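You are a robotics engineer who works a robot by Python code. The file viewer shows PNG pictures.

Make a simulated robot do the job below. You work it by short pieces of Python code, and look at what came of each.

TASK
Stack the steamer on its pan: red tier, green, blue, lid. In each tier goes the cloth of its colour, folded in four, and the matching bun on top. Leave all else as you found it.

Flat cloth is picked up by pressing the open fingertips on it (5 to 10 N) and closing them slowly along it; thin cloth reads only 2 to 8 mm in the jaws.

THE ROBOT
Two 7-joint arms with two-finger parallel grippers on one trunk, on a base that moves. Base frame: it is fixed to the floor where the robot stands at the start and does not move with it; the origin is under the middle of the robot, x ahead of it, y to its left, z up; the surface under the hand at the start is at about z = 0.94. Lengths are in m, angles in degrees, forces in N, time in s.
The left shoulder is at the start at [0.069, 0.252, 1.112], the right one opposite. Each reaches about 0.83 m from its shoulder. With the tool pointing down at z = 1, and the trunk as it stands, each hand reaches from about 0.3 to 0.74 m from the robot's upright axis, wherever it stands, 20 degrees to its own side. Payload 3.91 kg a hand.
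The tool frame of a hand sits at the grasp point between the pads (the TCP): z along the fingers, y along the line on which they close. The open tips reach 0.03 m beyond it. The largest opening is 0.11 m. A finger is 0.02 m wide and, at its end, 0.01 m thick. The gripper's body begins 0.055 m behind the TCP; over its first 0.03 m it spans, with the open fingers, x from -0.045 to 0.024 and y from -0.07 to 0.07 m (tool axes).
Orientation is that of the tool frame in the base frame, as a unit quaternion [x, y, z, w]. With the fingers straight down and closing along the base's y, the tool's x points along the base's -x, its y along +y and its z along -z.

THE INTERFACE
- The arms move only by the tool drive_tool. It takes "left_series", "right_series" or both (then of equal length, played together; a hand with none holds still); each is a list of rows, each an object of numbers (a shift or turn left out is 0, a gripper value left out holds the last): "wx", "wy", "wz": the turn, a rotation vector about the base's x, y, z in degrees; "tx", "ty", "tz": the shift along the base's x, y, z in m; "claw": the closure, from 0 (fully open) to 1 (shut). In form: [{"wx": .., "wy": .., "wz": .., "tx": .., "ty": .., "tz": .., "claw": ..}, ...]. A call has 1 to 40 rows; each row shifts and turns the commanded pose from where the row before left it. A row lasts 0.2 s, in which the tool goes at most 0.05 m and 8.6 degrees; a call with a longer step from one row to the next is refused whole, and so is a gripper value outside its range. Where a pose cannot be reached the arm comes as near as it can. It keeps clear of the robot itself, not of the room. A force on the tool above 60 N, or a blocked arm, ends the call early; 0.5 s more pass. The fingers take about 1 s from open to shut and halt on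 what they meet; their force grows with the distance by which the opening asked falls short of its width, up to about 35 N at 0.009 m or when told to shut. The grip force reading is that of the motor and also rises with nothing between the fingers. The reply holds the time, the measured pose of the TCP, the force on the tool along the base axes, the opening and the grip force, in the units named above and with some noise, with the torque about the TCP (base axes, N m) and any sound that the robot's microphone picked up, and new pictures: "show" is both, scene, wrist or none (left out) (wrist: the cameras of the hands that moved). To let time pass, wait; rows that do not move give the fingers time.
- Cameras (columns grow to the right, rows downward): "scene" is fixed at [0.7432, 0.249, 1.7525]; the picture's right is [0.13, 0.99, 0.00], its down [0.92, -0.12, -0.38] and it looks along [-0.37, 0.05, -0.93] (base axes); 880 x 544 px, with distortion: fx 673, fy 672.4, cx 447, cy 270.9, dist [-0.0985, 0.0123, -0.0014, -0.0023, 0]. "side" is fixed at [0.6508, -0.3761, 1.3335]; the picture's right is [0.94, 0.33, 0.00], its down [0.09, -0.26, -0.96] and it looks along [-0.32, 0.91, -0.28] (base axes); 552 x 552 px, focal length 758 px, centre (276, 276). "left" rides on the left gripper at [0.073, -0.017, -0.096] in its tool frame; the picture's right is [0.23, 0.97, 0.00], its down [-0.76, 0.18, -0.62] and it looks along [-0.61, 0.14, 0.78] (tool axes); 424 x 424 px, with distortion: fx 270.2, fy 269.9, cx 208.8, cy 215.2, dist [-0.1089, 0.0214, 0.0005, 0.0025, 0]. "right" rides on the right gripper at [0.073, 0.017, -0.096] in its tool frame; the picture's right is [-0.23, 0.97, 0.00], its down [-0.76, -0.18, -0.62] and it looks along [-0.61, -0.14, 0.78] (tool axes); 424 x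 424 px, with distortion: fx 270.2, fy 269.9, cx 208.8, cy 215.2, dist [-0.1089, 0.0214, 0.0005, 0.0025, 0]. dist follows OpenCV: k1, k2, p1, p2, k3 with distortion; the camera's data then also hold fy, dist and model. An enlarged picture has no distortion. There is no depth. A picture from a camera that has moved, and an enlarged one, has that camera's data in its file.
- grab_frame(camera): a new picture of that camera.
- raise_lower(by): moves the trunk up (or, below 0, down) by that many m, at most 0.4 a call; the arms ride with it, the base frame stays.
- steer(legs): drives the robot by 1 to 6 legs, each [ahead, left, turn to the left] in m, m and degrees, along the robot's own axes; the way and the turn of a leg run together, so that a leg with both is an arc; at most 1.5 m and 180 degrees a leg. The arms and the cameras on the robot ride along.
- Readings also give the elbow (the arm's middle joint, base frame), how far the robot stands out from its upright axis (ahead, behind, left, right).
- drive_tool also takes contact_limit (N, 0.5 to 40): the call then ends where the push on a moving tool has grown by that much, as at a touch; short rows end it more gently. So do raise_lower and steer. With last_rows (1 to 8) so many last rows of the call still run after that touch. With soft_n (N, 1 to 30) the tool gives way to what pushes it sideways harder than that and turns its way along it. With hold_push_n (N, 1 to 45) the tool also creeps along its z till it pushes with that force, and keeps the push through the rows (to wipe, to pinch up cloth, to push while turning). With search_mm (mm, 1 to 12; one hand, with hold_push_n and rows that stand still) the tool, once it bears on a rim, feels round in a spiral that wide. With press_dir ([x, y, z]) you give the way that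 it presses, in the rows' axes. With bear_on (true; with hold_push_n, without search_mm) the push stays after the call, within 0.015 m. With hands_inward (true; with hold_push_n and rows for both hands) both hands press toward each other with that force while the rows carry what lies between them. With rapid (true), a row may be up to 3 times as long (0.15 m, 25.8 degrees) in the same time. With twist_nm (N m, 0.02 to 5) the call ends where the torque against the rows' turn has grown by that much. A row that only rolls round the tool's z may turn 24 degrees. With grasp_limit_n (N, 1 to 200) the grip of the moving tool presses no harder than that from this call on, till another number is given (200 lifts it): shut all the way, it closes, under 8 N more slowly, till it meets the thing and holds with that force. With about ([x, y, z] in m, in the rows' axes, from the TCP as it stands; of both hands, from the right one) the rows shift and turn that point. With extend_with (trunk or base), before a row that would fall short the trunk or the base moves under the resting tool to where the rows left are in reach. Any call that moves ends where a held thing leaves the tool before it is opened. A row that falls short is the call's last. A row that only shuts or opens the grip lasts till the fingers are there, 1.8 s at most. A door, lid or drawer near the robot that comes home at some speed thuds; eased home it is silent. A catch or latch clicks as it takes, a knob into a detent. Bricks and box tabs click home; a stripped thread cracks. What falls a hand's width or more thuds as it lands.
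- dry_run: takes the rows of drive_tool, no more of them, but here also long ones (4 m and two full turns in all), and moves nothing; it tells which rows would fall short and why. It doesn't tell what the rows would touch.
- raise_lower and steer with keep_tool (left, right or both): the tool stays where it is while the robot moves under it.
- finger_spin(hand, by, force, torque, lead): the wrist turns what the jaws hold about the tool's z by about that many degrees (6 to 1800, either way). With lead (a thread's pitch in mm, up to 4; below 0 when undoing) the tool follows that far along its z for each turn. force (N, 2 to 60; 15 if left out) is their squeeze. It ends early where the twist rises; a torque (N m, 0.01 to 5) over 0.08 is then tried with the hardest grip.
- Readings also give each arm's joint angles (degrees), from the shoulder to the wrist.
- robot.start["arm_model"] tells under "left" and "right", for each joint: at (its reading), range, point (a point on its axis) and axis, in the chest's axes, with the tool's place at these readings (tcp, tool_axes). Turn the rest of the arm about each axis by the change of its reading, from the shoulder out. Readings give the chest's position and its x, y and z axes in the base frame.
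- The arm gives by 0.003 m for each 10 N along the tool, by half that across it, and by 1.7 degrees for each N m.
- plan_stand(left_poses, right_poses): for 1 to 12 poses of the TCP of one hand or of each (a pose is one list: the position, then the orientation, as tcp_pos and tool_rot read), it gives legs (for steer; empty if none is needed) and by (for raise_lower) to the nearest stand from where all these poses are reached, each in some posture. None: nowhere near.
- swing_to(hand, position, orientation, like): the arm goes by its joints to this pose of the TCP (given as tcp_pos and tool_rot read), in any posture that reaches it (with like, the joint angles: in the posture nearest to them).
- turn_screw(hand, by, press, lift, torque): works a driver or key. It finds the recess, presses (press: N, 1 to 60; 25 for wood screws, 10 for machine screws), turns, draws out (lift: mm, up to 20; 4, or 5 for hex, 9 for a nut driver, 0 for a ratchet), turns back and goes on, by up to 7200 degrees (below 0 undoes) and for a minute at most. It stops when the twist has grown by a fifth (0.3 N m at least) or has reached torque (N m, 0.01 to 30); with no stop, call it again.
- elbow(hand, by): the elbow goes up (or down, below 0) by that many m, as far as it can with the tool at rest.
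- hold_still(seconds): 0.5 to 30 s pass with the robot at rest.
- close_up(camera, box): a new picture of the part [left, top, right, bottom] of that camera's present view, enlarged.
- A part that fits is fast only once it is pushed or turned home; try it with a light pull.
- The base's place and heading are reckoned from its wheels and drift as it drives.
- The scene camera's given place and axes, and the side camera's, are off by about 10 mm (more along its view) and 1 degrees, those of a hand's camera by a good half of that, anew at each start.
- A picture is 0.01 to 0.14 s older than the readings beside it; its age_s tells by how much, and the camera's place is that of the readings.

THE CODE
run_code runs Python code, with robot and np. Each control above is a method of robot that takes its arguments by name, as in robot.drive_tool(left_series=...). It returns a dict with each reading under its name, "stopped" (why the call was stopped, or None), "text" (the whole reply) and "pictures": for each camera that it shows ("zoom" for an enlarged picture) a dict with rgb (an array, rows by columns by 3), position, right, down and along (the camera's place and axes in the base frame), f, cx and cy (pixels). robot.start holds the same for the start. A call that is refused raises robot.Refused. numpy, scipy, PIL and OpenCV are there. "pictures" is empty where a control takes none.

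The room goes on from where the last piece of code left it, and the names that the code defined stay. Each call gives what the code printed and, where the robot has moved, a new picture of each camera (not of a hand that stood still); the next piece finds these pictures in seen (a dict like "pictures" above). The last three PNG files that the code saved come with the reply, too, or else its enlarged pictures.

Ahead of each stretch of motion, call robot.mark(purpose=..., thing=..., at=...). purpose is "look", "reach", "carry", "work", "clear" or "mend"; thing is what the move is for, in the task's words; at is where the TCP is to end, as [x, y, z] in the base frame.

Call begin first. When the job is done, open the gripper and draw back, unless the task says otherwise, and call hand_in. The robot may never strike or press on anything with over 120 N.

Request:
begin()

```text
The code runs in /workdir/runs/start0.
time: 0.0
left_tcp_pos: [0.3095, 0.3737, 1.127]
left_tool_rot: [0.0, 1.0, -0.002, -0.004]
left_ft_force: [0.0, 0.0, 0.0]
left_ft_torque: [0.0, 0.0, 0.0]
left_gripper_width: 0.1099
left_grasp_force: 0.1
left_joint angles: [38.9, 111.2, 20.9, 127.1, -53.6, 100.3, -137.4]
left_elbow: [0.0741, 0.5579, 1.2452]
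right_tcp_pos: [0.3672, 0.0169, 1.1407]
right_tool_rot: [0.001, 1.0, -0.002, 0.002]
right_ft_force: [0.0, 0.0, 0.0]
right_ft_torque: [0.0, 0.0, 0.0]
right_gripper_width: 0.1099
right_grasp_force: 0.0
right_joint angles: [148.1, 11.0, -82.3, 100.1, 120.7, -97.1, 93.1]
right_elbow: [0.3569, -0.2871, 1.278]
trunk travel left (down, up): [-0.376, 0.138]
robot x, y, heading: [0.0014, -0.0021, 0.3]
stands out: [0.44, 0.3, 0.64, 0.34]
chest position: [0.0512, -0.0, 1.1218]
chest axes: [[0.8758, 0.0, -0.4826], [0.0, 1.0, 0.0], [0.4826, 0.0, 0.8758]]
at 0 s; pictures: scene, right, left, side
```

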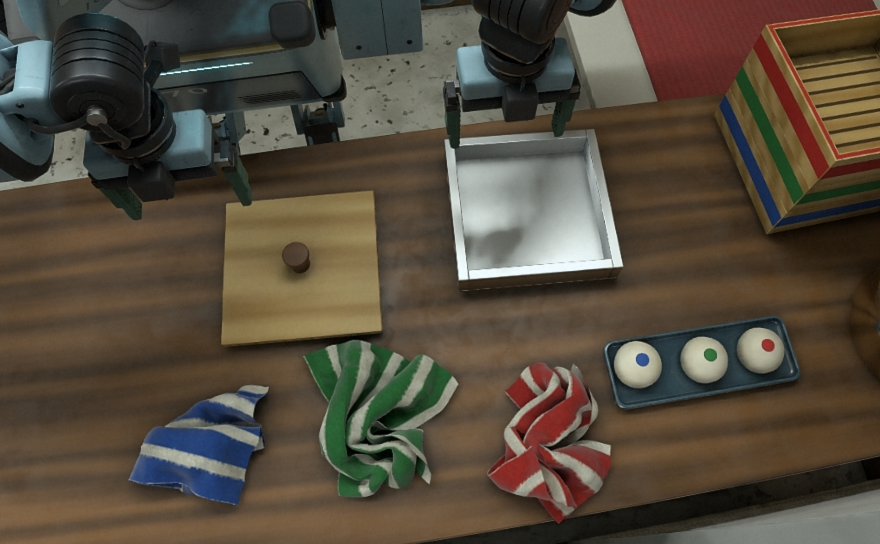

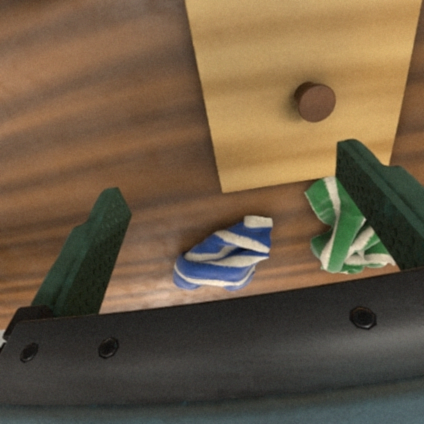

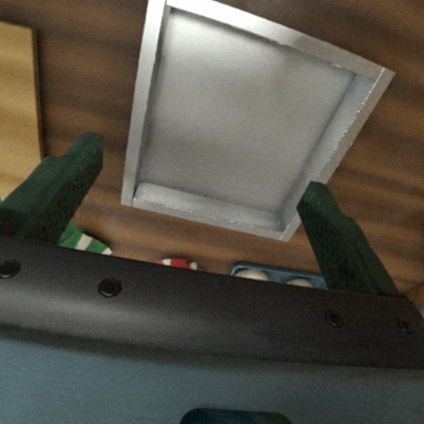

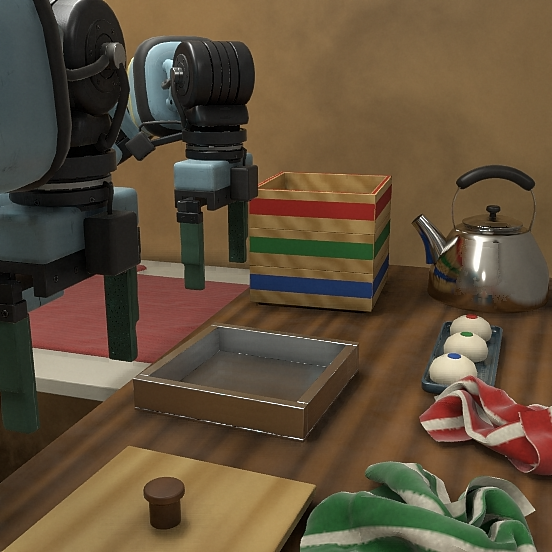

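```python
import numpy as np, json
from PIL import Image
print(robot.start.keys())
print(robot.start['arm_model'])
for k,p in robot.start['pictures'].items():
    print(k,{a:(b if a!='rgb' else b.shape) for a,b in p.items()})
r=robot.close_up(camera='scene',box=[110,360,300,520])
Image.fromarray(r['pictures']['zoom']['rgb']).save('z1.png')
print({a:(b if a!='rgb' else b.shape) for a,b in r['pictures']['zoom'].items()})
r=robot.close_up(camera='scene',box=[285,325,480,515])
Image.fromarray(r['pictures']['zoom']['rgb']).save('z2.png')
r=robot.close_up(camera='scene',box=[460,345,640,535])
Image.fromarray(r['pictures']['zoom']['rgb']).save('z3.png')
```

```text
dict_keys(['stopped', 'text', 'time', 'left_tcp_pos', 'left_tool_rot', 'left_ft_force', 'left_ft_torque', 'left_gripper_width', 'left_grasp_force', 'left_joint angles', 'left_elbow', 'right_tcp_pos', 'right_tool_rot', 'right_ft_force', 'right_ft_torque', 'right_gripper_width', 'right_grasp_force', 'right_joint angles', 'right_elbow', 'trunk travel left (down, up)', 'robot x, y, heading', 'stands out', 'chest position', 'chest axes', 'pictures', 'arm_model'])
{'left': {'at': [38.9, 111.17, 20.9, 127.06, -53.56, 100.34, -137.43], 'range': [[-66.0, 170.0], [-23.0, 147.0], [-147.0, 147.0], [2.0, 144.0], [-164.0, 164.0], [-115.0, 115.0], [-172.0, 172.0]], 'point': [[0.02, 0.182, 0.0], [0.02, 0.252, 0.0], [-0.0026, 0.3451, 0.0281], [-0.0399, 0.5585, 0.1189], [0.0181, 0.5131, 0.1906], [0.133, 0.3742, 0.2962], [0.1593, 0.3741, 0.2478]], 'axis': [[0.0, -1.0, 0.0], [0.7782, 0.0, 0.628], [0.2268, -0.9325, -0.2811], [0.8247, 0.3374, -0.454], [-0.5502, 0.6648, -0.5053], [0.5955, 0.7366, 0.3207], [-0.4771, 0.0031, 0.8788]], 'slides': [False, False, False, False, False, False, False], 'tcp': [0.2237, 0.3737, 0.1292], 'tool_axes':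 [[-0.8788, -0.0003, -0.4772], [0.0012, 1.0, -0.0028], [0.4771, -0.0031, -0.8788]]}, 'right': {'at': [148.12, 11.04, -82.33, 100.14, 120.67, -97.14, 93.05], 'range': [[-66.0, 170.0], [-23.0, 147.0], [-147.0, 147.0], [2.0, 144.0], [-164.0, 164.0], [-115.0, 115.0], [-172.0, 172.0]], 'point': [[0.02, -0.182, 0.0], [0.02, -0.252, 0.0], [0.0718, -0.2711, 0.0832], [0.1921, -0.2865, 0.2843], [0.1971, -0.1896, 0.3181], [0.1754, 0.0175, 0.3351], [0.2021, 0.0173, 0.287]], 'axis': [[0.0, -1.0, 0.0], [0.8492, 0.0, -0.5281], [0.5184, -0.1915, 0.8334], [-0.8551, -0.131, 0.5017], [-0.1042, 0.9912, 0.0812], [0.8731, 0.052, 0.4848], [0.4856, -0.0027, -0.8742]], 'slides': [False, False, False, False, False, False, False], 'tcp': [0.2676, 0.0169, 0.169], 'tool_axes': [[-0.8742, 0.0012, -0.4856], [0.0023, 1.0, -0.0018], [0.4856, -0.0027, -0.8742]]}}
scene {'position': array([0.7432, 0.249 , 1.7525]), 'right': array([0.1303, 0.9915, 0.    ]), 'down': array([ 0.9187, -0.1208, -0.376 ]), 'along': array([-0.3728,  0.049 , -0.9266]), 'f': 673.0, 'cx': 447.0, 'cy': 270.9, 'fy': 672.4, 'dist': array([-0.0985,  0.0123, -0.0014, -0.0023,  0.    ]), 'model': 'radial', 'age_s': 0.098, 'rgb': (544, 880, 3)}
right {'position': array([0.2944, 0.0341, 1.2362]), 'right': array([ 0.2288,  0.9735, -0.0018]), 'down': array([ 0.7591, -0.1773,  0.6263]), 'along': array([ 0.6094, -0.1446, -0.7796]), 'f': 270.2, 'cx': 208.8, 'cy': 215.2, 'fy': 269.9, 'dist': array([-0.1089,  0.0214,  0.0005,  0.0025,  0.    ]), 'model': 'radial', 'age_s': 0.016, 'rgb': (424, 424, 3)}
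left {'position': array([0.2378, 0.3567, 1.2237]), 'right': array([-0.2274,  0.9738, -0.0016]), 'down': array([0.7654, 0.1797, 0.6179]), 'along': array([ 0.602 ,  0.1393, -0.7862]), 'f': 270.2, 'cx': 208.8, 'cy': 215.2, 'fy': 269.9, 'dist': array([-0.1089,  0.0214,  0.0005,  0.0025,  0.    ]), 'model': 'radial', 'age_s': 0.044, 'rgb': (424, 424, 3)}
side {'position': array([ 0.6508, -0.3761,  1.3335]), 'right': array([0.9427, 0.3338, 0.    ]), 'down': array([ 0.0923, -0.2606, -0.961 ]), 'along': array([-0.3208,  0.9059, -0.2765]), 'f': 758.3, 'cx': 276.0, 'cy': 276.0, 'age_s': 0.042, 'rgb': (552, 552, 3)}
{'position': array([0.7432, 0.249 , 1.7525]), 'right': array([0.1303, 0.9915, 0.    ]), 'down': array([ 0.9187, -0.1208, -0.376 ]), 'along': array([-0.3728,  0.049 , -0.9266]), 'f': 2148.4, 'cx': 1233.7, 'cy': -286.6, 'age_s': 0.098, 'rgb': (542, 880, 3)}
at 0 s; pictures: z1.png, z2.png, z3.png
```

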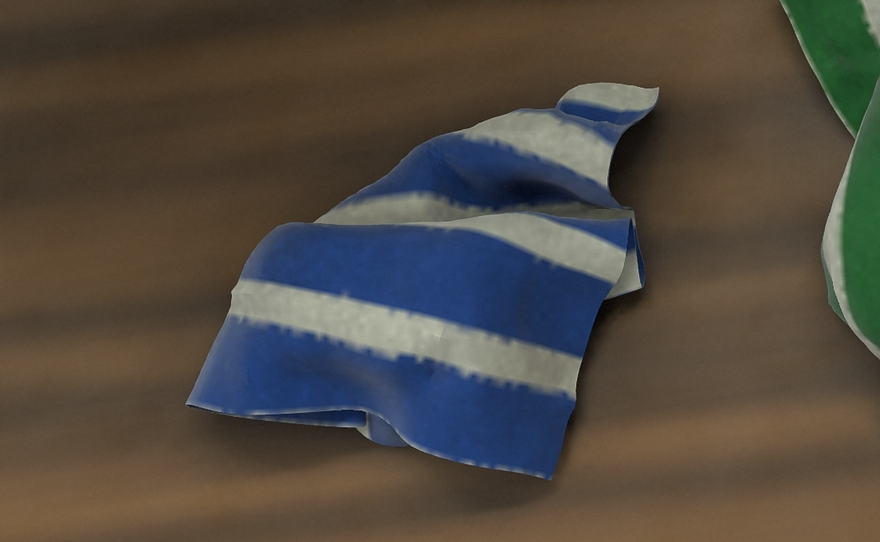

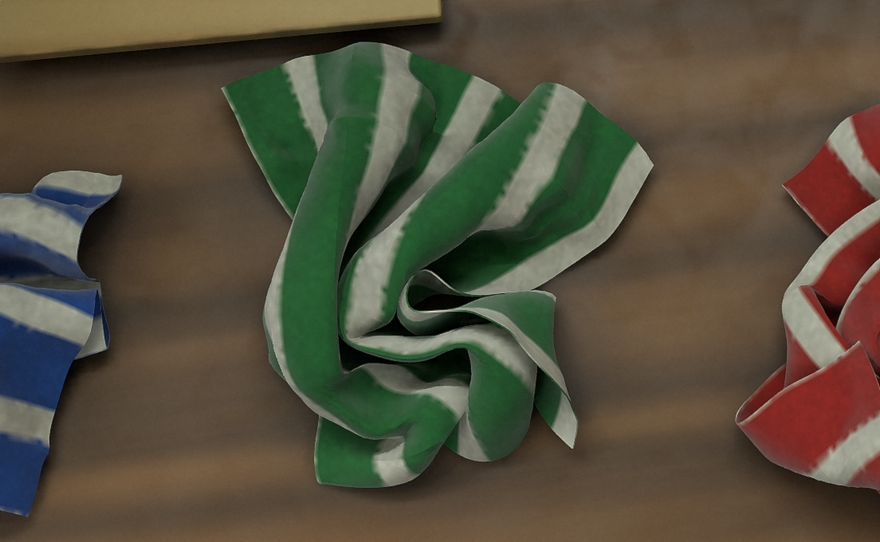

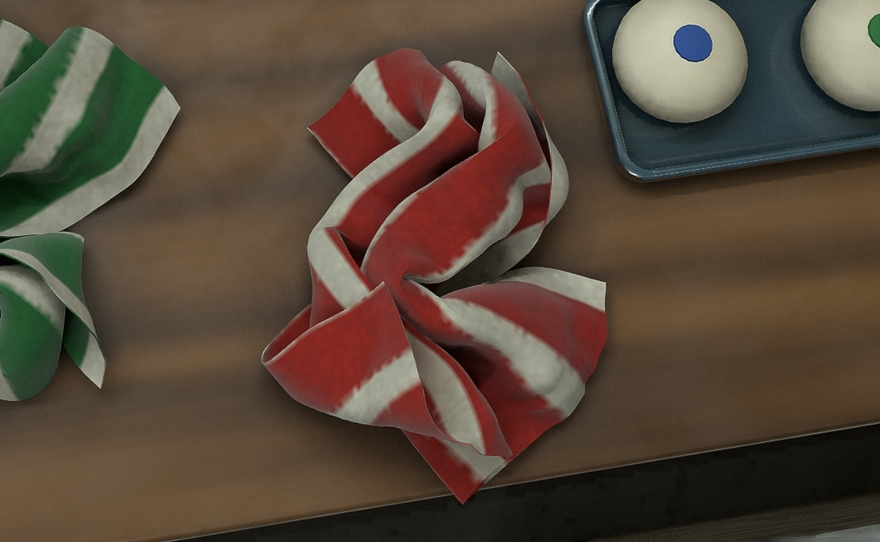

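```python
import cv2
from scipy.spatial.transform import Rotation as Rot
def ray(p,u,v):
    f=p['f'];fy=p.get('fy',f)
    if 'dist' in p and p['dist'] is not None:
        K=np.array([[f,0,p['cx']],[0,fy,p['cy']],[0,0,1.]])
        x,y=cv2.undistortPointsIter(np.array([[[u,v]]],float),K,np.array(p['dist'],float),None,None,(3,100,1e-9))[0,0]
    else:
        x=(u-p['cx'])/f;y=(v-p['cy'])/fy
    d=x*np.array(p['right'])+y*np.array(p['down'])+np.array(p['along'])
    return np.array(p['position'],float),d/np.linalg.norm(d)
def onz(p,u,v,z):
    o,d=ray(p,u,v);return o+d*(z-o[2])/d[2]
def proj(p,X):
    X=np.atleast_2d(np.array(X,float))-p['position']
    x=X@p['right']/(X@p['along']);y=X@p['down']/(X@p['along'])
    if 'dist' in p:
        k1,k2,p1,p2,k3=p['dist'];r2=x*x+y*y;s=1+k1*r2+k2*r2*r2+k3*r2**3
        x,y=x*s+2*p1*x*y+p2*(r2+2*x*x),y*s+p1*(r2+2*y*y)+2*p2*x*y
    return np.c_[x*p['f']+p['cx'],y*p.get('fy',p['f'])+p['cy']]
def tri(*obs):
    A=np.zeros((3,3));b=np.zeros(3);R=[]
    for p,u,v in obs:
        o,d=ray(p,u,v);M=np.eye(3)-np.outer(d,d);A+=M;b+=M@o;R.append((o,M))
    X=np.linalg.solve(A,b)
    return X,[float(np.linalg.norm(M@(X-o))) for o,M in R]
np.set_printoptions(precision=4,suppress=True)
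def zoom(cam,box,name=None):
    p=robot.close_up(camera=cam,box=box)['pictures']['zoom']
    if name: Image.fromarray(p['rgb']).save(name)
    return p
S0=robot.start['pictures']
zt=zoom('side',[230,150,420,340],'z1.png')
zp=zoom('side',[120,280,400,552],'z2.png')
zs=zoom('scene',[690,0,880,250],'z3.png')
```

```text
at 0 s; pictures: z1.png, z2.png, z3.png
```

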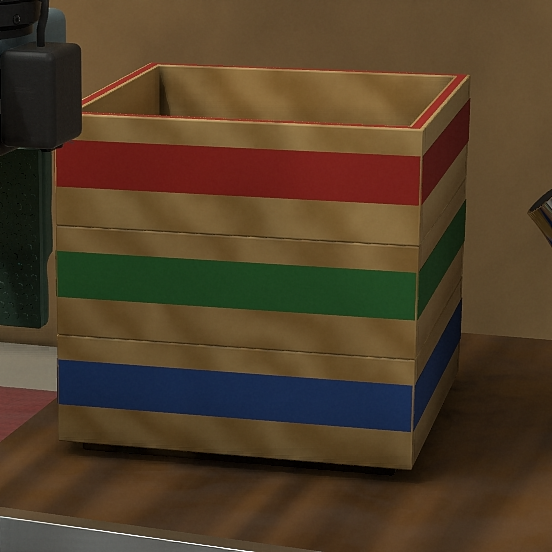

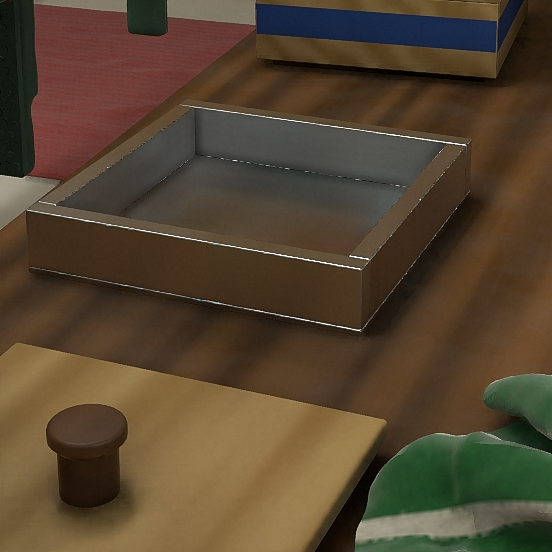

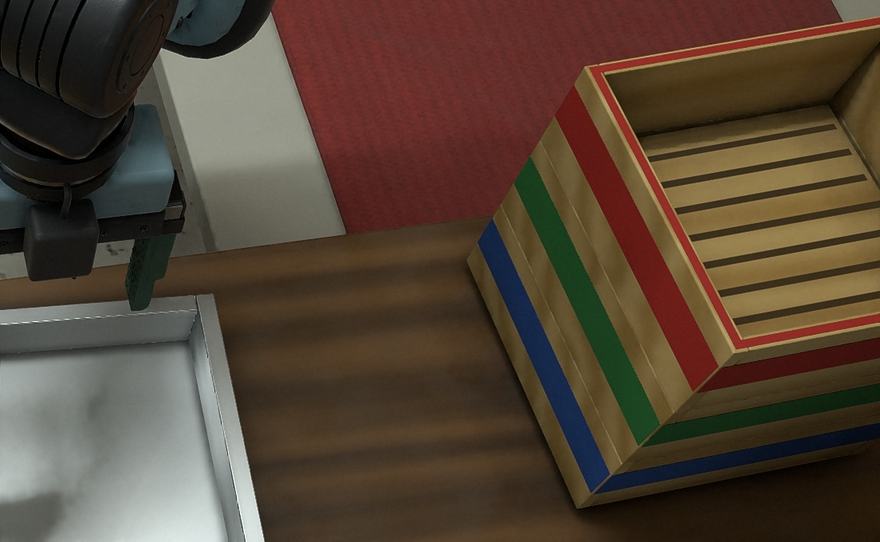

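```python
zpan=zoom('scene',[430,110,650,310],'z1.png')
zlid=zoom('scene',[205,175,405,360],'z2.png')
zbun=zoom('scene',[590,300,820,420],'z3.png')
```

```text
at 0 s; pictures: z1.png, z2.png, z3.png
```

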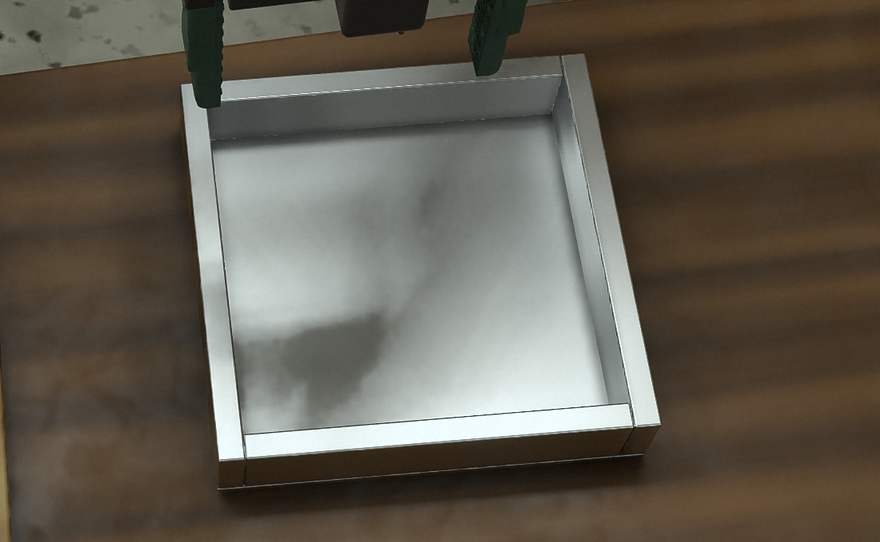

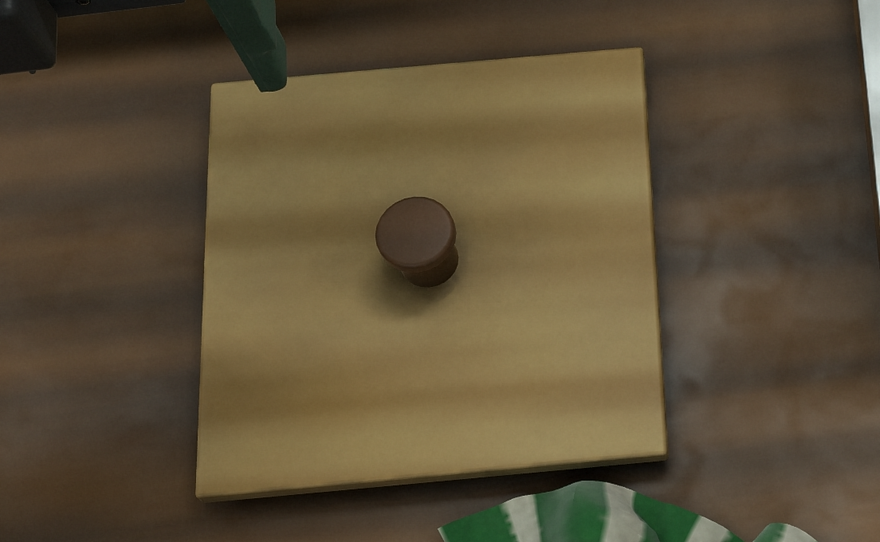

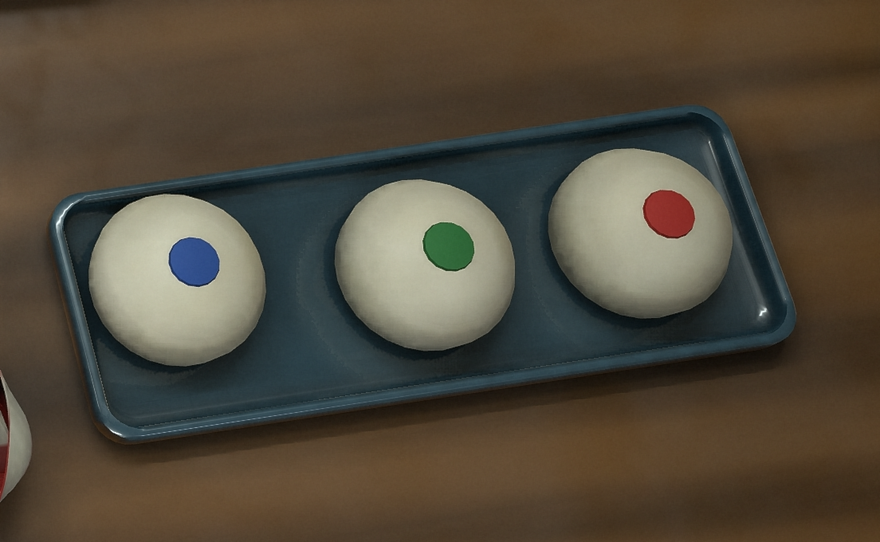

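```python
pairs={
'panA':((zpan,182,85),(zp,27,208)),
'panB':((zpan,584,54),(zp,183,102)),
'panC':((zpan,660,424),(zp,471,140)),
'panD':((zpan,219,460),(zp,364,265)),
'panDb':((zpan,219,489),(zp,362,331)),
'panCb':((zpan,644,455),(zp,470,194)),
'lidB':((zlid,642,48),(zp,18,343)),
'lidC':((zlid,666,454),(zp,386,420)),
'knob':((zlid,416,231),(zp,87,425)),
'tierD':((zs,737,351),(zt,420,129)),
'tierDb':((zs,578,507),(zt,412,469)),
'tierAb':((zs,467,260),(zt,59,440)),
}
for k,o in pairs.items():
    X,e=tri(*o);print(k,X,np.round(e,4))
for nm,(u,v) in dict(blue=(194,261),green=(448,246),red=(669,214)).items():
    print(nm,onz(zbun,u,v,0.98))
sc=S0['scene'];sd=S0['side']
for nm,a,b in (('blue',(642,360),(454,355)),('green',(710,355),(465,334)),('red',(768,345),(471,317))):
    print(nm,tri((sc,*a),(sd,*b)))
for uv in [(0,190),(445,128),(715,98),(400,541),(880,456),(0,544),(880,300)]:
    print(uv,onz(sc,*uv,0.94))
for uv in [(269,387),(129,480),(238,504),(304,356),(458,381),(430,484),(338,495),(505,392),(611,446),(559,521),(488,474),(574,364)]:
    print(uv,onz(sc,*uv,0.945))
```

```text
panA [0.2426 0.3107 0.9876] [0.0043 0.0043]
panB [0.2476 0.5159 0.9829] [0.0044 0.0044]
panC [0.453  0.5072 0.9852] [0.0037 0.0037]
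panD [0.4456 0.3019 0.9895] [0.0039 0.0039]
panDb [0.4451 0.3025 0.951 ] [0.0043 0.0043]
panCb [0.4534 0.5087 0.9471] [0.0039 0.0039]
lidB [0.2948 0.2078 0.9651] [0.0041 0.0041]
lidC [0.4891 0.201  0.9653] [0.0051 0.0051]
knob [0.3878 0.1065 0.9969] [0.0044 0.0044]
tierD [0.4183 0.7268 1.1373] [0.0026 0.0026]
tierDb [0.4214 0.7252 0.9545] [0.0029 0.0029]
tierAb [0.2262 0.7078 0.9544] [0.0034 0.0034]
blue [0.5756 0.5057 0.98  ]
green [0.5816 0.5895 0.98  ]
red [0.5805 0.6648 0.98  ]
blue (array([0.5728, 0.5031, 0.9866]), [0.004695714674359222, 0.004695714674359349])
green (array([0.5776, 0.5875, 0.9845]), [0.005193376550072059, 0.00519337655007212])
red (array([0.5768, 0.6634, 0.9834]), [0.004087316499979042, 0.004087316499979008])
(0, 190) [ 0.2096 -0.3258  0.94  ]
(445, 128) [0.1969 0.318  0.94  ]
(715, 98) [0.1923 0.7258 0.94  ]
(400, 541) [0.7385 0.196  0.94  ]
(880, 456) [0.7308 0.7897 0.94  ]
(0, 544) [ 0.6933 -0.2745  0.94  ]
(880, 300) [0.5344 0.8628 0.94  ]
(269, 387) [0.5419 0.0565 0.945 ]
(129, 480) [ 0.6345 -0.1152  0.945 ]
(238, 504) [0.6758 0.0144 0.945 ]
(304, 356) [0.5082 0.1014 0.945 ]
(458, 381) [0.5637 0.2862 0.945 ]
(430, 484) [0.6803 0.2376 0.945 ]
(338, 495) [0.6792 0.1307 0.945 ]
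(505, 392) [0.5847 0.3408 0.945 ]
(611, 446) [0.6664 0.4556 0.945 ]
(559, 521) [0.7415 0.3787 0.945 ]
(488, 474) [0.6779 0.3059 0.945 ]
(574, 364) [0.5618 0.431  0.945 ]
at 0 s; pictures: none, as the robot has not moved
```

```python
zr1=zoom('scene',[470,352,630,445],'z1.png')
zr2=zoom('scene',[470,432,630,527],'z2.png')
zr3=zoom('side',[410,350,552,492],'z3.png')
```

```text
at 0 s; pictures: z1.png, z2.png, z3.png
```

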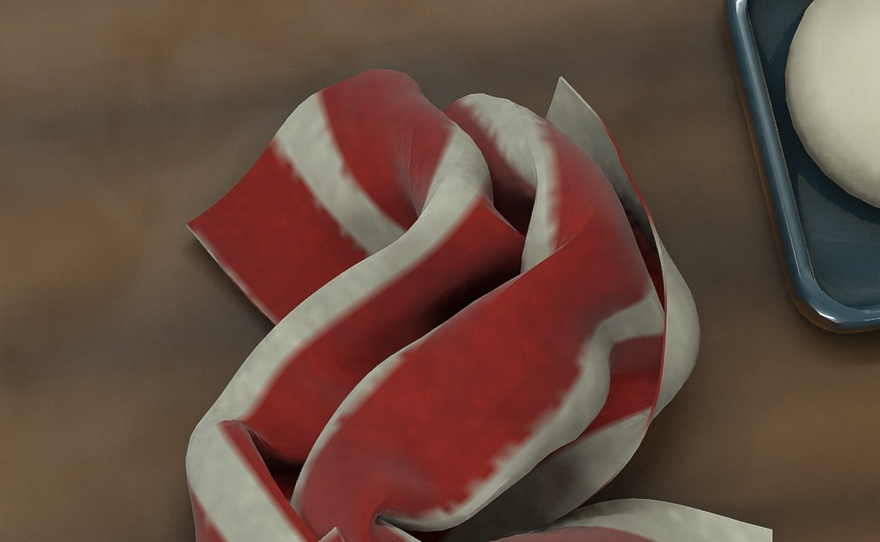

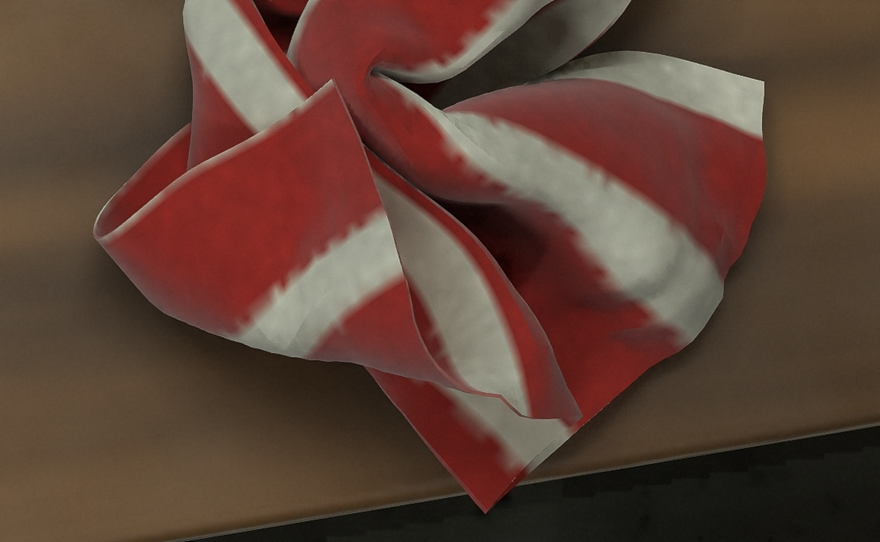

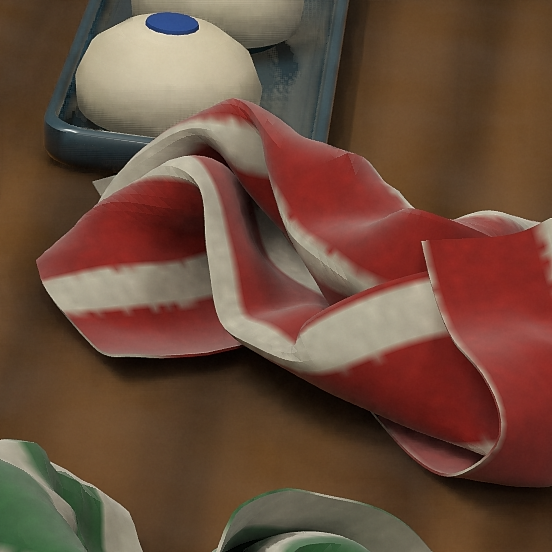

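```python
print('R1',tri((zr1,188,226),(zr3,103,355)))
print('W1',tri((zr1,561,76),(zr3,93,182)))
print('R2',tri((zr2,333,80),(zr3,422,241)))
print('W2',onz(zr2,764,81,0.95))
zg=zoom('side',[290,440,552,552],'z1.png')
zb=zoom('right',[160,190,290,310],'z2.png')
zg2=zoom('right',[290,160,410,280],'z3.png')
```

```text
R1 (array([0.5786, 0.3396, 0.954 ]), [0.006673136688078704, 0.006673136688078735])
W1 (array([0.5607, 0.4261, 0.9636]), [0.004259385310020801, 0.004259385310020715])
R2 (array([0.6535, 0.3555, 0.9928]), [0.004750542348300272, 0.004750542348300392])
W2 [0.6659 0.4541 0.95  ]
at 0 s; pictures: z1.png, z2.png, z3.png
```

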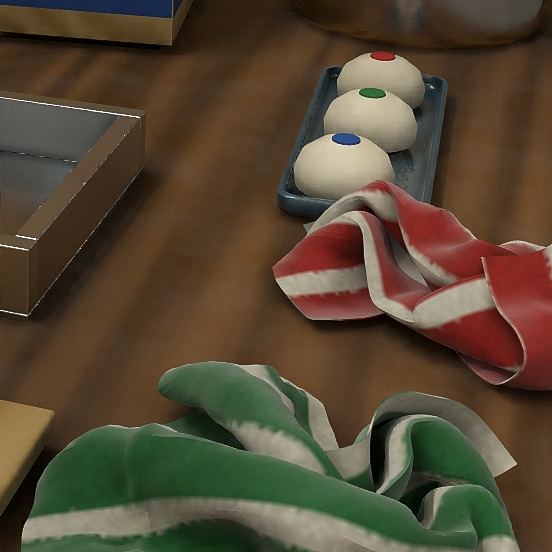

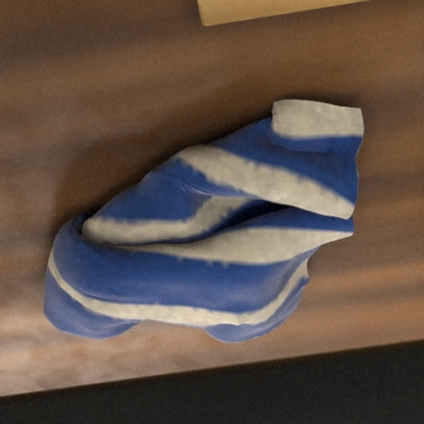

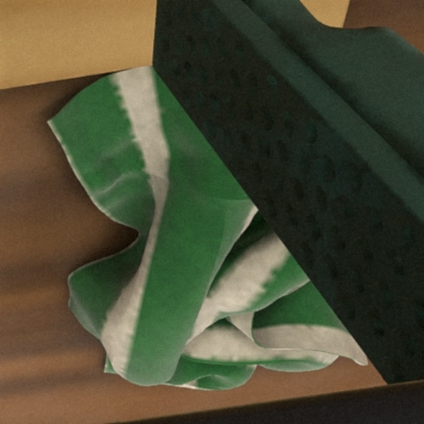

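```python
zf1=zoom('scene',[100,140,270,230],'z1.png')
zf2=zoom('scene',[430,75,590,165],'z2.png')
zf3=zoom('side',[0,220,260,450],'z3.png')
def Rq(q): return Rot.from_quat(q).as_matrix()
st=robot.start
for h,z in (('right',zf1),('left',zf2)):
    P=np.array(st[h+'_tcp_pos']);R=Rq(st[h+'_tool_rot'])
    for s in (-1,1):
        X=P+R@np.array([0,s*0.06,0.03]);print(h,s,X,proj(z,X),proj(zf3,X))
```

```text
right -1 [ 0.3672 -0.0432  1.1109] [[196.2045 386.056 ]] [[ 32.0754 508.632 ]]
right 1 [0.3674 0.0768 1.1105] [[753.5177 324.3667]] [[254.3379 351.3994]]
left -1 [0.3093 0.3136 1.0972] [[127.7202 340.5931]] [[401.282  182.4883]]
left 1 [0.3093 0.4336 1.0968] [[685.563  279.5833]] [[494.3874 124.083 ]]
at 0 s; pictures: z1.png, z2.png, z3.png
```

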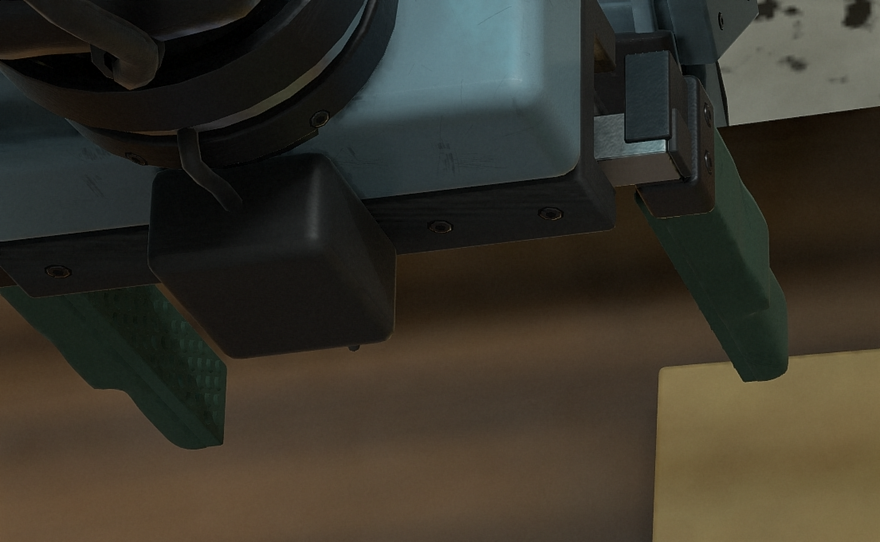

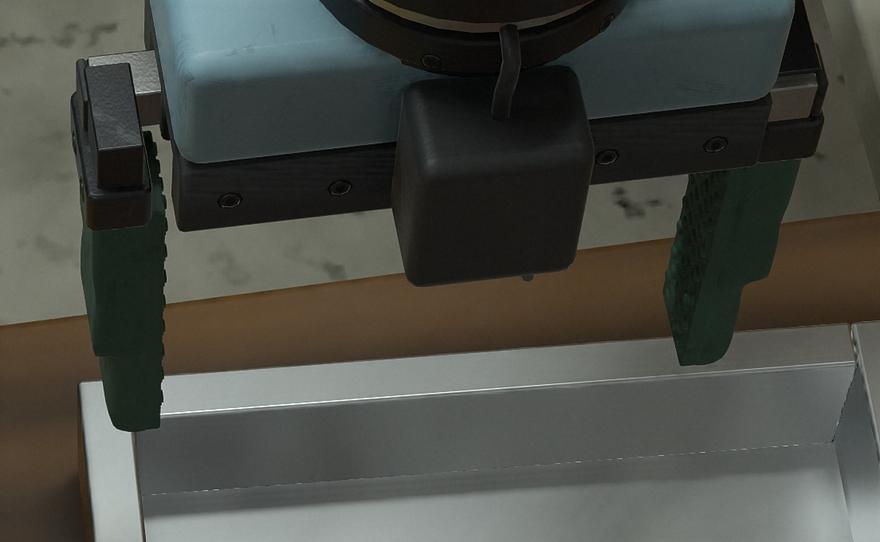

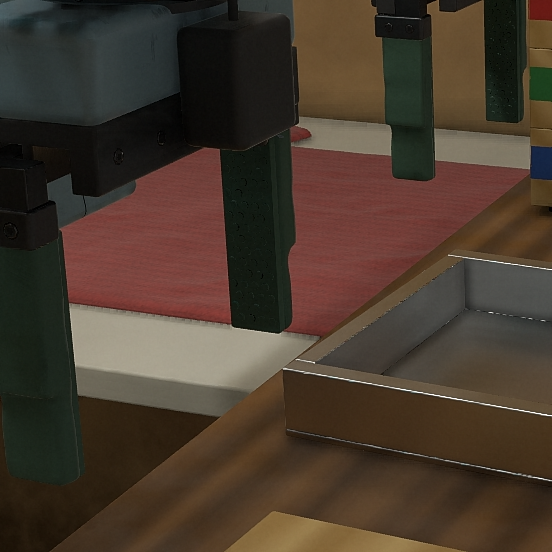

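```python
zl1=zoom('left',[110,0,410,300],'z1.png')
zrr=zoom('right',[175,0,424,249],'z2.png')
for k in ('left','right'):
    Image.fromarray(S0[k]['rgb']).resize((848,848),Image.LANCZOS).save('h_%s.png'%k)
```

```text
at 0 s; pictures: z2.png, h_left.png, h_right.png
```

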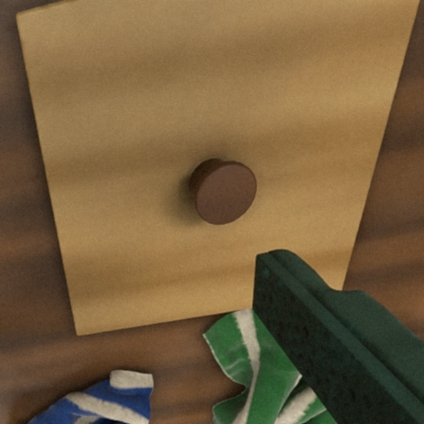

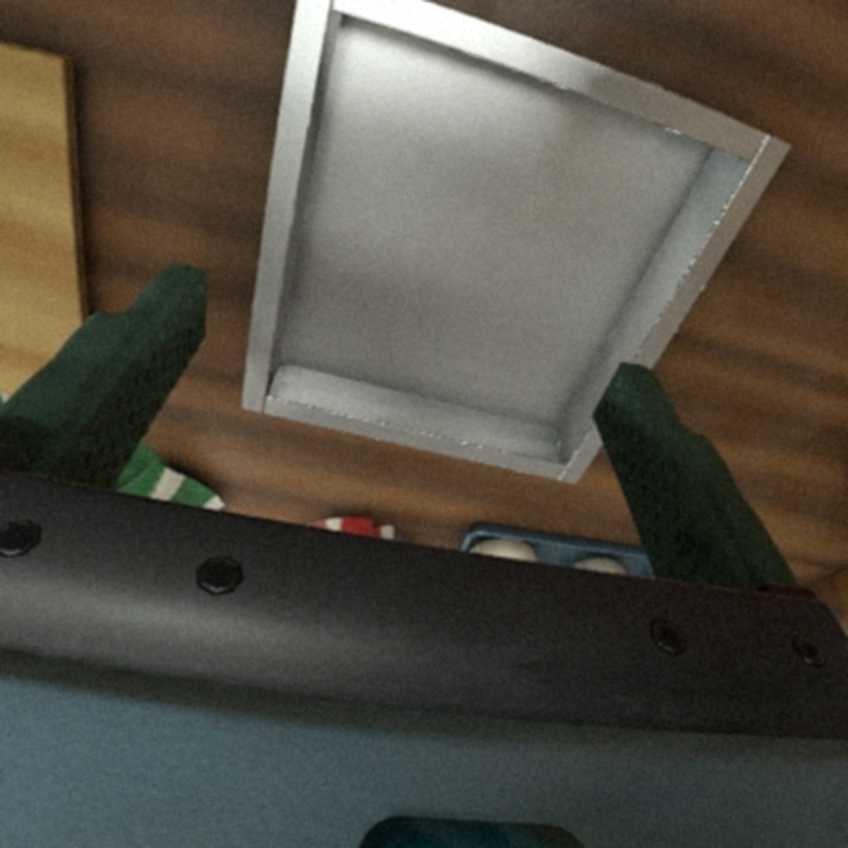

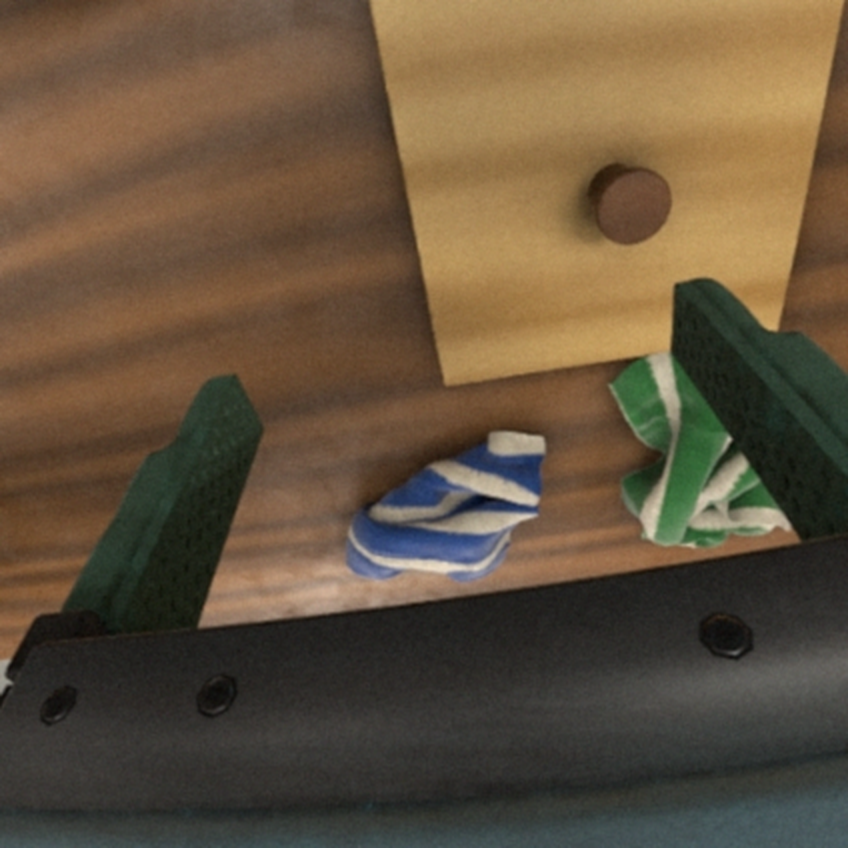

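```python
from scipy.optimize import least_squares
# a view: (cam, pic, poseid) ; poses: id -> (hand,P,R)
poses={'L0':('left',np.array(st['left_tcp_pos']),Rq(st['left_tool_rot'])),'R0':('right',np.array(st['right_tcp_pos']),Rq(st['right_tool_rot']))}
CAL={c:np.zeros(6) for c in ('scene','side','left','right')}
PERR={}
def corr(p,cam,cal=None,pe=None,P=None):
    c=(cal or CAL)[cam];M=np.c_[p['right'],p['down'],p['along']]
    U,_,Vt=np.linalg.svd(M);M=U@Vt
    pos=np.array(p['position'])+M@c[:3];M2=M@Rot.from_rotvec(c[3:]).as_matrix()
    if pe is not None:
        dR=Rot.from_rotvec(pe[3:]).as_matrix();pos=P+dR@(pos-P)+pe[:3];M2=dR@M2
    q=dict(p);q.update(position=pos,right=M2[:,0],down=M2[:,1],along=M2[:,2]);return q
OBS=[] # (cam,pic,poseid,pointname or ('f',poseid,local),u,v,sigma px)
def ob(cam,pic,pid,pt,u,v,s): OBS.append((cam,{k:x for k,x in pic.items() if k!='rgb'},pid,pt,u,v,s))
for k,(a,b) in pairs.items():
    ob('scene',a[0],None,k,a[1],a[2],2);ob('side',b[0],None,k,b[1],b[2],2)
ob('scene',zlid,None,'lidA',211,84,2);ob('scene',zlid,None,'lidD',196,496,2)
ob('scene',zs,None,'tierA',586,66,2)
ob('scene',zbun,None,'bunB',194,261,2);ob('scene',zbun,None,'bunG',448,246,2);ob('scene',zbun,None,'bunR',669,214,2)
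ob('side',zg,None,'bunB',346,138,1.5);ob('side',zg,None,'bunG',372,92,1.5);ob('side',zg,None,'bunR',382,55,1.5)
ob('scene',zr1,None,'R1',188,226,3);ob('side',zr3,None,'R1',103,355,5)
ob('scene',zr1,None,'W1',561,76,3);ob('side',zr3,None,'W1',93,182,3)
ob('scene',zr2,None,'R2',333,80,3);ob('side',zr3,None,'R2',422,241,3)
L=S0['left'];Rr=S0['right']
h2=lambda u,v:(u/2-0.25,v/2-0.25)
for k,uv in dict(panB=(790,146),panC=(577,483),panD=(243,408),lidB=(67,56)).items(): ob('left',L,'L0',k,*h2(*uv),0.8)
for k,uv in dict(lidA=(17,13),lidD=(77,335),knob=(226,193)).items(): ob('right',zrr,'R0',k,*uv,1.2)
ob('right',zg2,'R0','gG1',48,122,2);ob('scene',sc,None,'gG1',303.8,356.3,0.8)
fw=0.055
for cam,pid,pts in (('left','L0',[(205,269),(205,336),(622,363),(594,414)]),('right','R0',[(235,374),(263,428),(675,285),(672,350)])):
    for loc,uv in zip([(0.009,-fw,0.03),(-0.009,-fw,0.03),(0.009,fw,0.03),(-0.009,fw,0.03)],pts):
        ob(cam,S0[cam],pid,('f',pid,loc),*h2(*uv),1.5)
ob('scene',zf1,None,('f','R0',(-0.009,-fw,0.03)),222,444,4);ob('scene',zf1,None,('f','R0',(-0.009,fw,0.03)),744,381,4)
ob('scene',zf2,None,('f','L0',(-0.009,-fw,0.03)),160,428,4);ob('scene',zf2,None,('f','L0',(-0.009,fw,0.03)),680,365,4)
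ob('side',zf3,None,('f','R0',(0,fw,0.03)),255,330,2);ob('side',zf3,None,('f','L0',(0,fw,0.03)),502,122,2)
ob('side',zf3,None,('f','L0',(0,-0.064,0.03)),410,180,2);ob('side',zf3,None,('f','R0',(0,-0.064,0.03)),38,482,3)
LEVEL=[['panA','panB','panC','panD'],['panDb','panCb'],['lidA','lidB','lidC','lidD'],['tierDb','tierAb'],['tierA','tierD'],['bunB','bunG','bunR']]
SQUARE=[['panA','panB','panC','panD'],['lidA','lidB','lidC','lidD']]
VERT=[('panD','panDb'),('panC','panCb'),('tierD','tierDb'),('tierA','tierAb')]
ZFIX={}
PTS={}
def bundle(verbose=True):
    names=sorted({o[3] for o in OBS if isinstance(o[3],str)})
    for n in names:
        if n not in PTS:
            oo=[(o[1],o[4],o[5]) for o in OBS if o[3]==n]
            PTS[n]=tri(*oo)[0] if len(oo)>1 else onz(*oo[0],1.0)
    cams=list(CAL);pids=list(poses)
    x0=np.r_[np.concatenate([CAL[c] for c in cams]),np.concatenate([PERR.get(p,np.zeros(6)) for p in pids]),np.concatenate([PTS[n] for n in names])]
    def unpack(x):
        cal={c:x[6*i:6*i+6] for i,c in enumerate(cams)};k=6*len(cams)
        pe={p:x[k+6*i:k+6*i+6] for i,p in enumerate(pids)};k+=6*len(pids)
        return cal,pe,{n:x[k+3*i:k+3*i+3] for i,n in enumerate(names)}
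    def res(x):
        cal,pe,pt=unpack(x);r=[];cache={}
        for cam,pic,pid,n,u,v,s in OBS:
            key=(cam,pid,pic['f'],pic['cx'],pic['cy'])
            if key not in cache: cache[key]=corr(pic,cam,cal,pe[pid] if pid else None,poses[pid][1] if pid else None)
            if isinstance(n,str): X=pt[n]
            else:
                _,P,R=poses[n[1]];e=pe[n[1]];X=P+e[:3]+Rot.from_rotvec(e[3:]).apply(R@np.array(n[2]))
            r+=list((proj(cache[key],X)[0]-[u,v])/s)
        for c in cams:
            k=1 if c in('scene','side') else 0.55
            r+=list(cal[c]/(k*np.array([.007,.007,.012,.012,.012,.012])))
        for p in pids: r+=list(pe[p]/np.array([.002,.002,.002,.004,.004,.004]))
        for g in LEVEL:
            z=np.array([pt[n][2] for n in g]);r+=list((z-z.mean())/0.0004)
        for g in SQUARE:
            Q=np.array([pt[n][:2] for n in g]);J=np.array([[0,1],[-1,0]])
            for i in range(4): r+=list(((Q[(i+2)%4]-Q[(i+1)%4])-J@(Q[(i+1)%4]-Q[i]))/0.001)
        for a,b in VERT: r+=list((pt[a][:2]-pt[b][:2])/0.001)
        for n,(z,s) in ZFIX.items(): r.append((pt[n][2]-z)/s)
        return np.array(r)
    s=least_squares(res,x0,loss='soft_l1',x_scale=0.01)
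    cal,pe,pt=unpack(s.x);CAL.update(cal);PERR.update(pe);PTS.update(pt)
    r=res(s.x)[:2*len(OBS)].reshape(-1,2)
    if verbose:
        print('cost',s.cost)
        for c in cams: print(c,cal[c][:3],np.degrees(cal[c][3:]))
        for p in pids: print(p,pe[p][:3],np.degrees(pe[p][3:]))
        for n in names: print(n,pt[n])
        for o,e in zip(OBS,r):
            if np.abs(e).max()>1.8: print('big',o[0],o[3],e)
bundle()
```

```text
cost 20.752614536941643
scene [-0.0026  0.0011  0.0115] [0.7298 0.0208 0.2704]
side [-0.0027  0.0094 -0.0022] [ 0.3373 -0.0198  0.2123]
left [0.0007 0.0009 0.0032] [-0.3172  0.1727 -0.5167]
right [-0.0086 -0.0021  0.0089] [ 0.1711  0.1431 -0.0123]
L0 [ 0.0043 -0.0019 -0.0004] [ 0.0365 -0.1109  0.1272]
R0 [-0.0029  0.0042  0.0012] [0.1937 0.0387 0.1018]
R1 [0.5726 0.3378 0.9495]
R2 [0.6461 0.353  0.9877]
W1 [0.5535 0.4238 0.9595]
bunB [0.566  0.5007 0.9824]
bunG [0.5722 0.5833 0.9825]
bunR [0.5713 0.6576 0.9825]
gG1 [0.4991 0.1034 0.9539]
knob [0.3784 0.1071 0.9899]
lidA [0.2772 0.0129 0.9592]
lidB [0.2851 0.209  0.9592]
lidC [0.481  0.2009 0.9592]
lidD [0.473  0.0049 0.9592]
panA [0.2341 0.3115 0.9829]
panB [0.2435 0.5145 0.9827]
panC [0.4465 0.5051 0.9827]
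panCb [0.4469 0.5056 0.9456]
panD [0.4372 0.3021 0.9829]
panDb [0.4371 0.3022 0.9457]
tierA [0.2204 0.706  1.1361]
tierAb [0.2204 0.706  0.9534]
tierD [0.4152 0.7212 1.1361]
tierDb [0.4156 0.7211 0.9533]
big side panB [ 2.1036 -0.581 ]
big side R1 [2.4955 0.2991]
at 0 s; pictures: none, as the robot has not moved
```

```python
AM=st['arm_model']
def fk(h,q,chest=None):
    m=AM[h];R=np.eye(3);t=np.zeros(3);pts=[];axs=[]
    for i in range(7):
        a=np.array(m['axis'][i]);a=a/np.linalg.norm(a);p=np.array(m['point'][i])
        pts.append(R@p+t);axs.append(R@a)
        Ri=Rot.from_rotvec(a*np.radians(q[i]-m['at'][i])).as_matrix()
        t=R@(p-Ri@p)+t;R=R@Ri
    P=R@np.array(m['tcp'])+t;T=R@np.array(m['tool_axes']).T
    ch=chest or cur;C=np.array(ch['chest axes']).T;c=np.array(ch['chest position'])
    return C@P+c,C@T,np.array(pts)@C.T+c,np.array(axs)@C.T
cur=st
for h in('left','right'):
    P,T,pts,_=fk(h,st[h+'_joint angles']);print(P,T.round(3),pts)
def ik(h,P,R,q0,shift=np.zeros(3)):
    rg=np.array(AM[h]['range']);q0=np.clip(q0,rg[:,0]+2.01,rg[:,1]-2.01)
    def f(q):
        p,T,_,_=fk(h,q)
        return np.r_[(p+shift-P)*1000,Rot.from_matrix(T@R.T).as_rotvec()*300,(q-q0)*0.004]
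    s=least_squares(f,q0,bounds=(rg[:,0]+2,rg[:,1]-2))
    return s.x,np.linalg.norm(s.fun[:3]),np.degrees(np.linalg.norm(s.fun[3:6])/300)
R0=np.diag([-1.,1,-1])
def ori(yaw=0,tilt=0,tdir=0):
    # yaw about base z; fingers lean by tilt toward heading tdir
    ax=np.array([np.sin(np.radians(tdir)),-np.cos(np.radians(tdir)),0])
    return Rot.from_rotvec(ax*np.radians(tilt)).as_matrix()@Rot.from_euler('z',yaw,degrees=True).as_matrix()@R0
print(ori(0,30,0)[:,2])
for h in ('left','right'):
    print(h)
    for x in (0.25,0.35,0.45,0.55,0.65,0.72):
        s=''
        for y in np.arange(-0.3,0.75,0.1):
            q,e,a=ik(h,np.array([x,y,0.975]),ori(),np.array(st[h+'_joint angles']))
            s+='%5.0f'%(e+a*5)
        print(x,s)
```

```text
[0.3095 0.3736 1.1269] [[-1.    -0.    -0.006]
 [-0.     1.    -0.002]
 [ 0.005 -0.002 -1.   ]] [[0.0687 0.182  1.1121]
 [0.0687 0.252  1.1121]
 [0.0625 0.3451 1.1477]
 [0.0736 0.5584 1.2453]
 [0.159  0.513  1.2801]
 [0.3105 0.374  1.317 ]
 [0.3102 0.3739 1.2619]]
[0.367  0.0173 1.1407] [[-1.     0.002  0.003]
 [ 0.002  1.    -0.002]
 [-0.003 -0.002 -1.   ]] [[ 0.0687 -0.182   1.1121]
 [ 0.0687 -0.252   1.1121]
 [ 0.1543 -0.271   1.16  ]
 [ 0.3567 -0.2863  1.278 ]
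 [ 0.3774 -0.1894  1.3052]
 [ 0.3665  0.0177  1.3307]
 [ 0.3667  0.0176  1.2757]]
[ 0.5    0.    -0.866]
left
0.25   477  364  252  140   49   81   82   30    0   53  140
0.35   469  355  240  126   11    0    0    0    0   35  124
0.45   476  363  250  138   27    0    0    0    0   41  129
0.55   498  388  280  175   74    0    0    0    0   72  155
0.65   534  430  329  232  143   66    9    0   53  125  201
0.72   566  467  371  281  200  132   84   64  109  173  245
right
0.25    82   81   27    0    0   18  127  239  351  464  576
0.35     0    0    0    0    0    0  110  225  339  453  567
0.45     0    0    0    0    0    9  120  233  346  459  571
0.55     0    0    0    0    0   54  156  262  370  480  590
0.65     0    0    0    0   47  123  213  310  411  515  621
0.72    14   15   32   66  114  181  262  352  448  548  650
at 0 s; pictures: none, as the robot has not moved
```

```python
qR=np.array(st['right_joint angles']);qL=np.array(st['left_joint angles'])
Pm=np.array([0.367,-0.017,1.14])
import itertools
for sg in itertools.product((1,-1),repeat=4):
    q=qR.copy();q[[2,4,5,6]]*=sg
    P,T,_,_=fk('left',q)
    if np.linalg.norm(P-Pm)<0.02: print(sg,q,P,T.round(2))
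def rows_to(P0,Ra,P1,Rb,n):
    w=np.degrees(Rot.from_matrix(Rb@Ra.T).as_rotvec())/n;t=(np.array(P1)-P0)/n
    return [dict(tx=t[0],ty=t[1],tz=t[2],wx=w[0],wy=w[1],wz=w[2]) for _ in range(n)]
PL=np.array(st['left_tcp_pos']);PR=np.array(st['right_tcp_pos'])
for tgt in ([0.318,0.718,1.2],[0.318,0.718,1.13],[0.318,0.718,1.0],[0.57,0.66,0.98],[0.555,0.42,0.975],[0.45,0.0,0.975],[0.45,-0.1,0.975]):
    r=robot.dry_run(left_series=rows_to(PL,R0,tgt,R0,10));print(tgt,r['text'][:600])
r=robot.dry_run(right_series=rows_to(PR,R0,[0.575,0.338,0.975],R0,10));print(r['text'])
print(r.keys())
```

```text
(1, 1, 1, 1) [148.1  11.  -82.3 100.1 120.7 -97.1  93.1] [ 0.3669 -0.0173  1.1407] [[-1. -0.  0.]
 [-0.  1.  0.]
 [-0.  0. -1.]]
(1, 1, 1, -1) [148.1  11.  -82.3 100.1 120.7 -97.1 -93.1] [ 0.3669 -0.0174  1.1407] [[ 0.99 -0.11  0.  ]
 [-0.11 -0.99  0.  ]
 [ 0.   -0.   -1.  ]]
[0.318, 0.718, 1.2] left hand would fall short: row 6, 7, 8, 9, 10 (row 6: joint 6, 7 at its end (1 is at the shoulder); short by 0.02 m and 0.0 degrees; another posture of the arm reaches the last pose; with extend_with the robot looks for a place from which the rows are in reach)
[0.318, 0.718, 1.13] left hand would fall short: row 6, 7, 8, 9, 10 (row 6: joint 6, 7 at its end (1 is at the shoulder); short by 0.009 m and 0.0 degrees; another posture of the arm reaches the last pose; with extend_with the robot looks for a place from which the rows are in reach)
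[0.318, 0.718, 1.0] left hand would fall short: row 6, 7, 8, 9, 10 (row 6: joint 7 at its end (1 is at the shoulder); short by 0.008 m and 0.0 degrees; another posture of the arm reaches the last pose; with extend_with the robot looks for a place from which the rows are in reach)
[0.57, 0.66, 0.98] left hand would fall short: row 7, 8, 9, 10 (row 7: joint 7 at its end (1 is at the shoulder); short by 0.027 m and 0.0 degrees; no clear posture reaches the last pose from here; it does with the base 0.1 m ahead and 0.0 to the left; it does with the tool turned by [30.0, 0.0, 0.0] degrees about the base axes; with extend_with the robot looks for a place from which the rows are in reach)
[0.555, 0.42, 0.975] every row is in reach
[0.45, 0.0, 0.975] left hand would fall short: row 8, 9, 10 (row 8: joint 2 at its end (1 is at the shoulder); short by 0.037 m and 0.0 degrees; another posture of the arm reaches the last pose; with extend_with the robot looks for a place from which the rows are in reach)
[0.45, -0.1, 0.975] left hand would fall short: row 6, 7, 8, 9, 10 (row 6: the arm would meet the other arm; short by 0.042 m and 0.0 degrees; another posture of the arm reaches the last pose; with extend_with the robot looks for a place from which the rows are in reach)
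right hand would fall short: row 4, 5, 6, 7, 8, 9, 10 (row 4: the arm would meet the robot's body; short by 0.024 m and 0.0 degrees; no clear posture reaches the last pose from here; it does with the base 0.212 m ahead and 0.212 to the left; with extend_with the robot looks for a place from which the rows are in reach)
dict_keys(['stopped', 'text', 'right hand would fall short', 'pictures'])
at 0 s; pictures: scene, side
```

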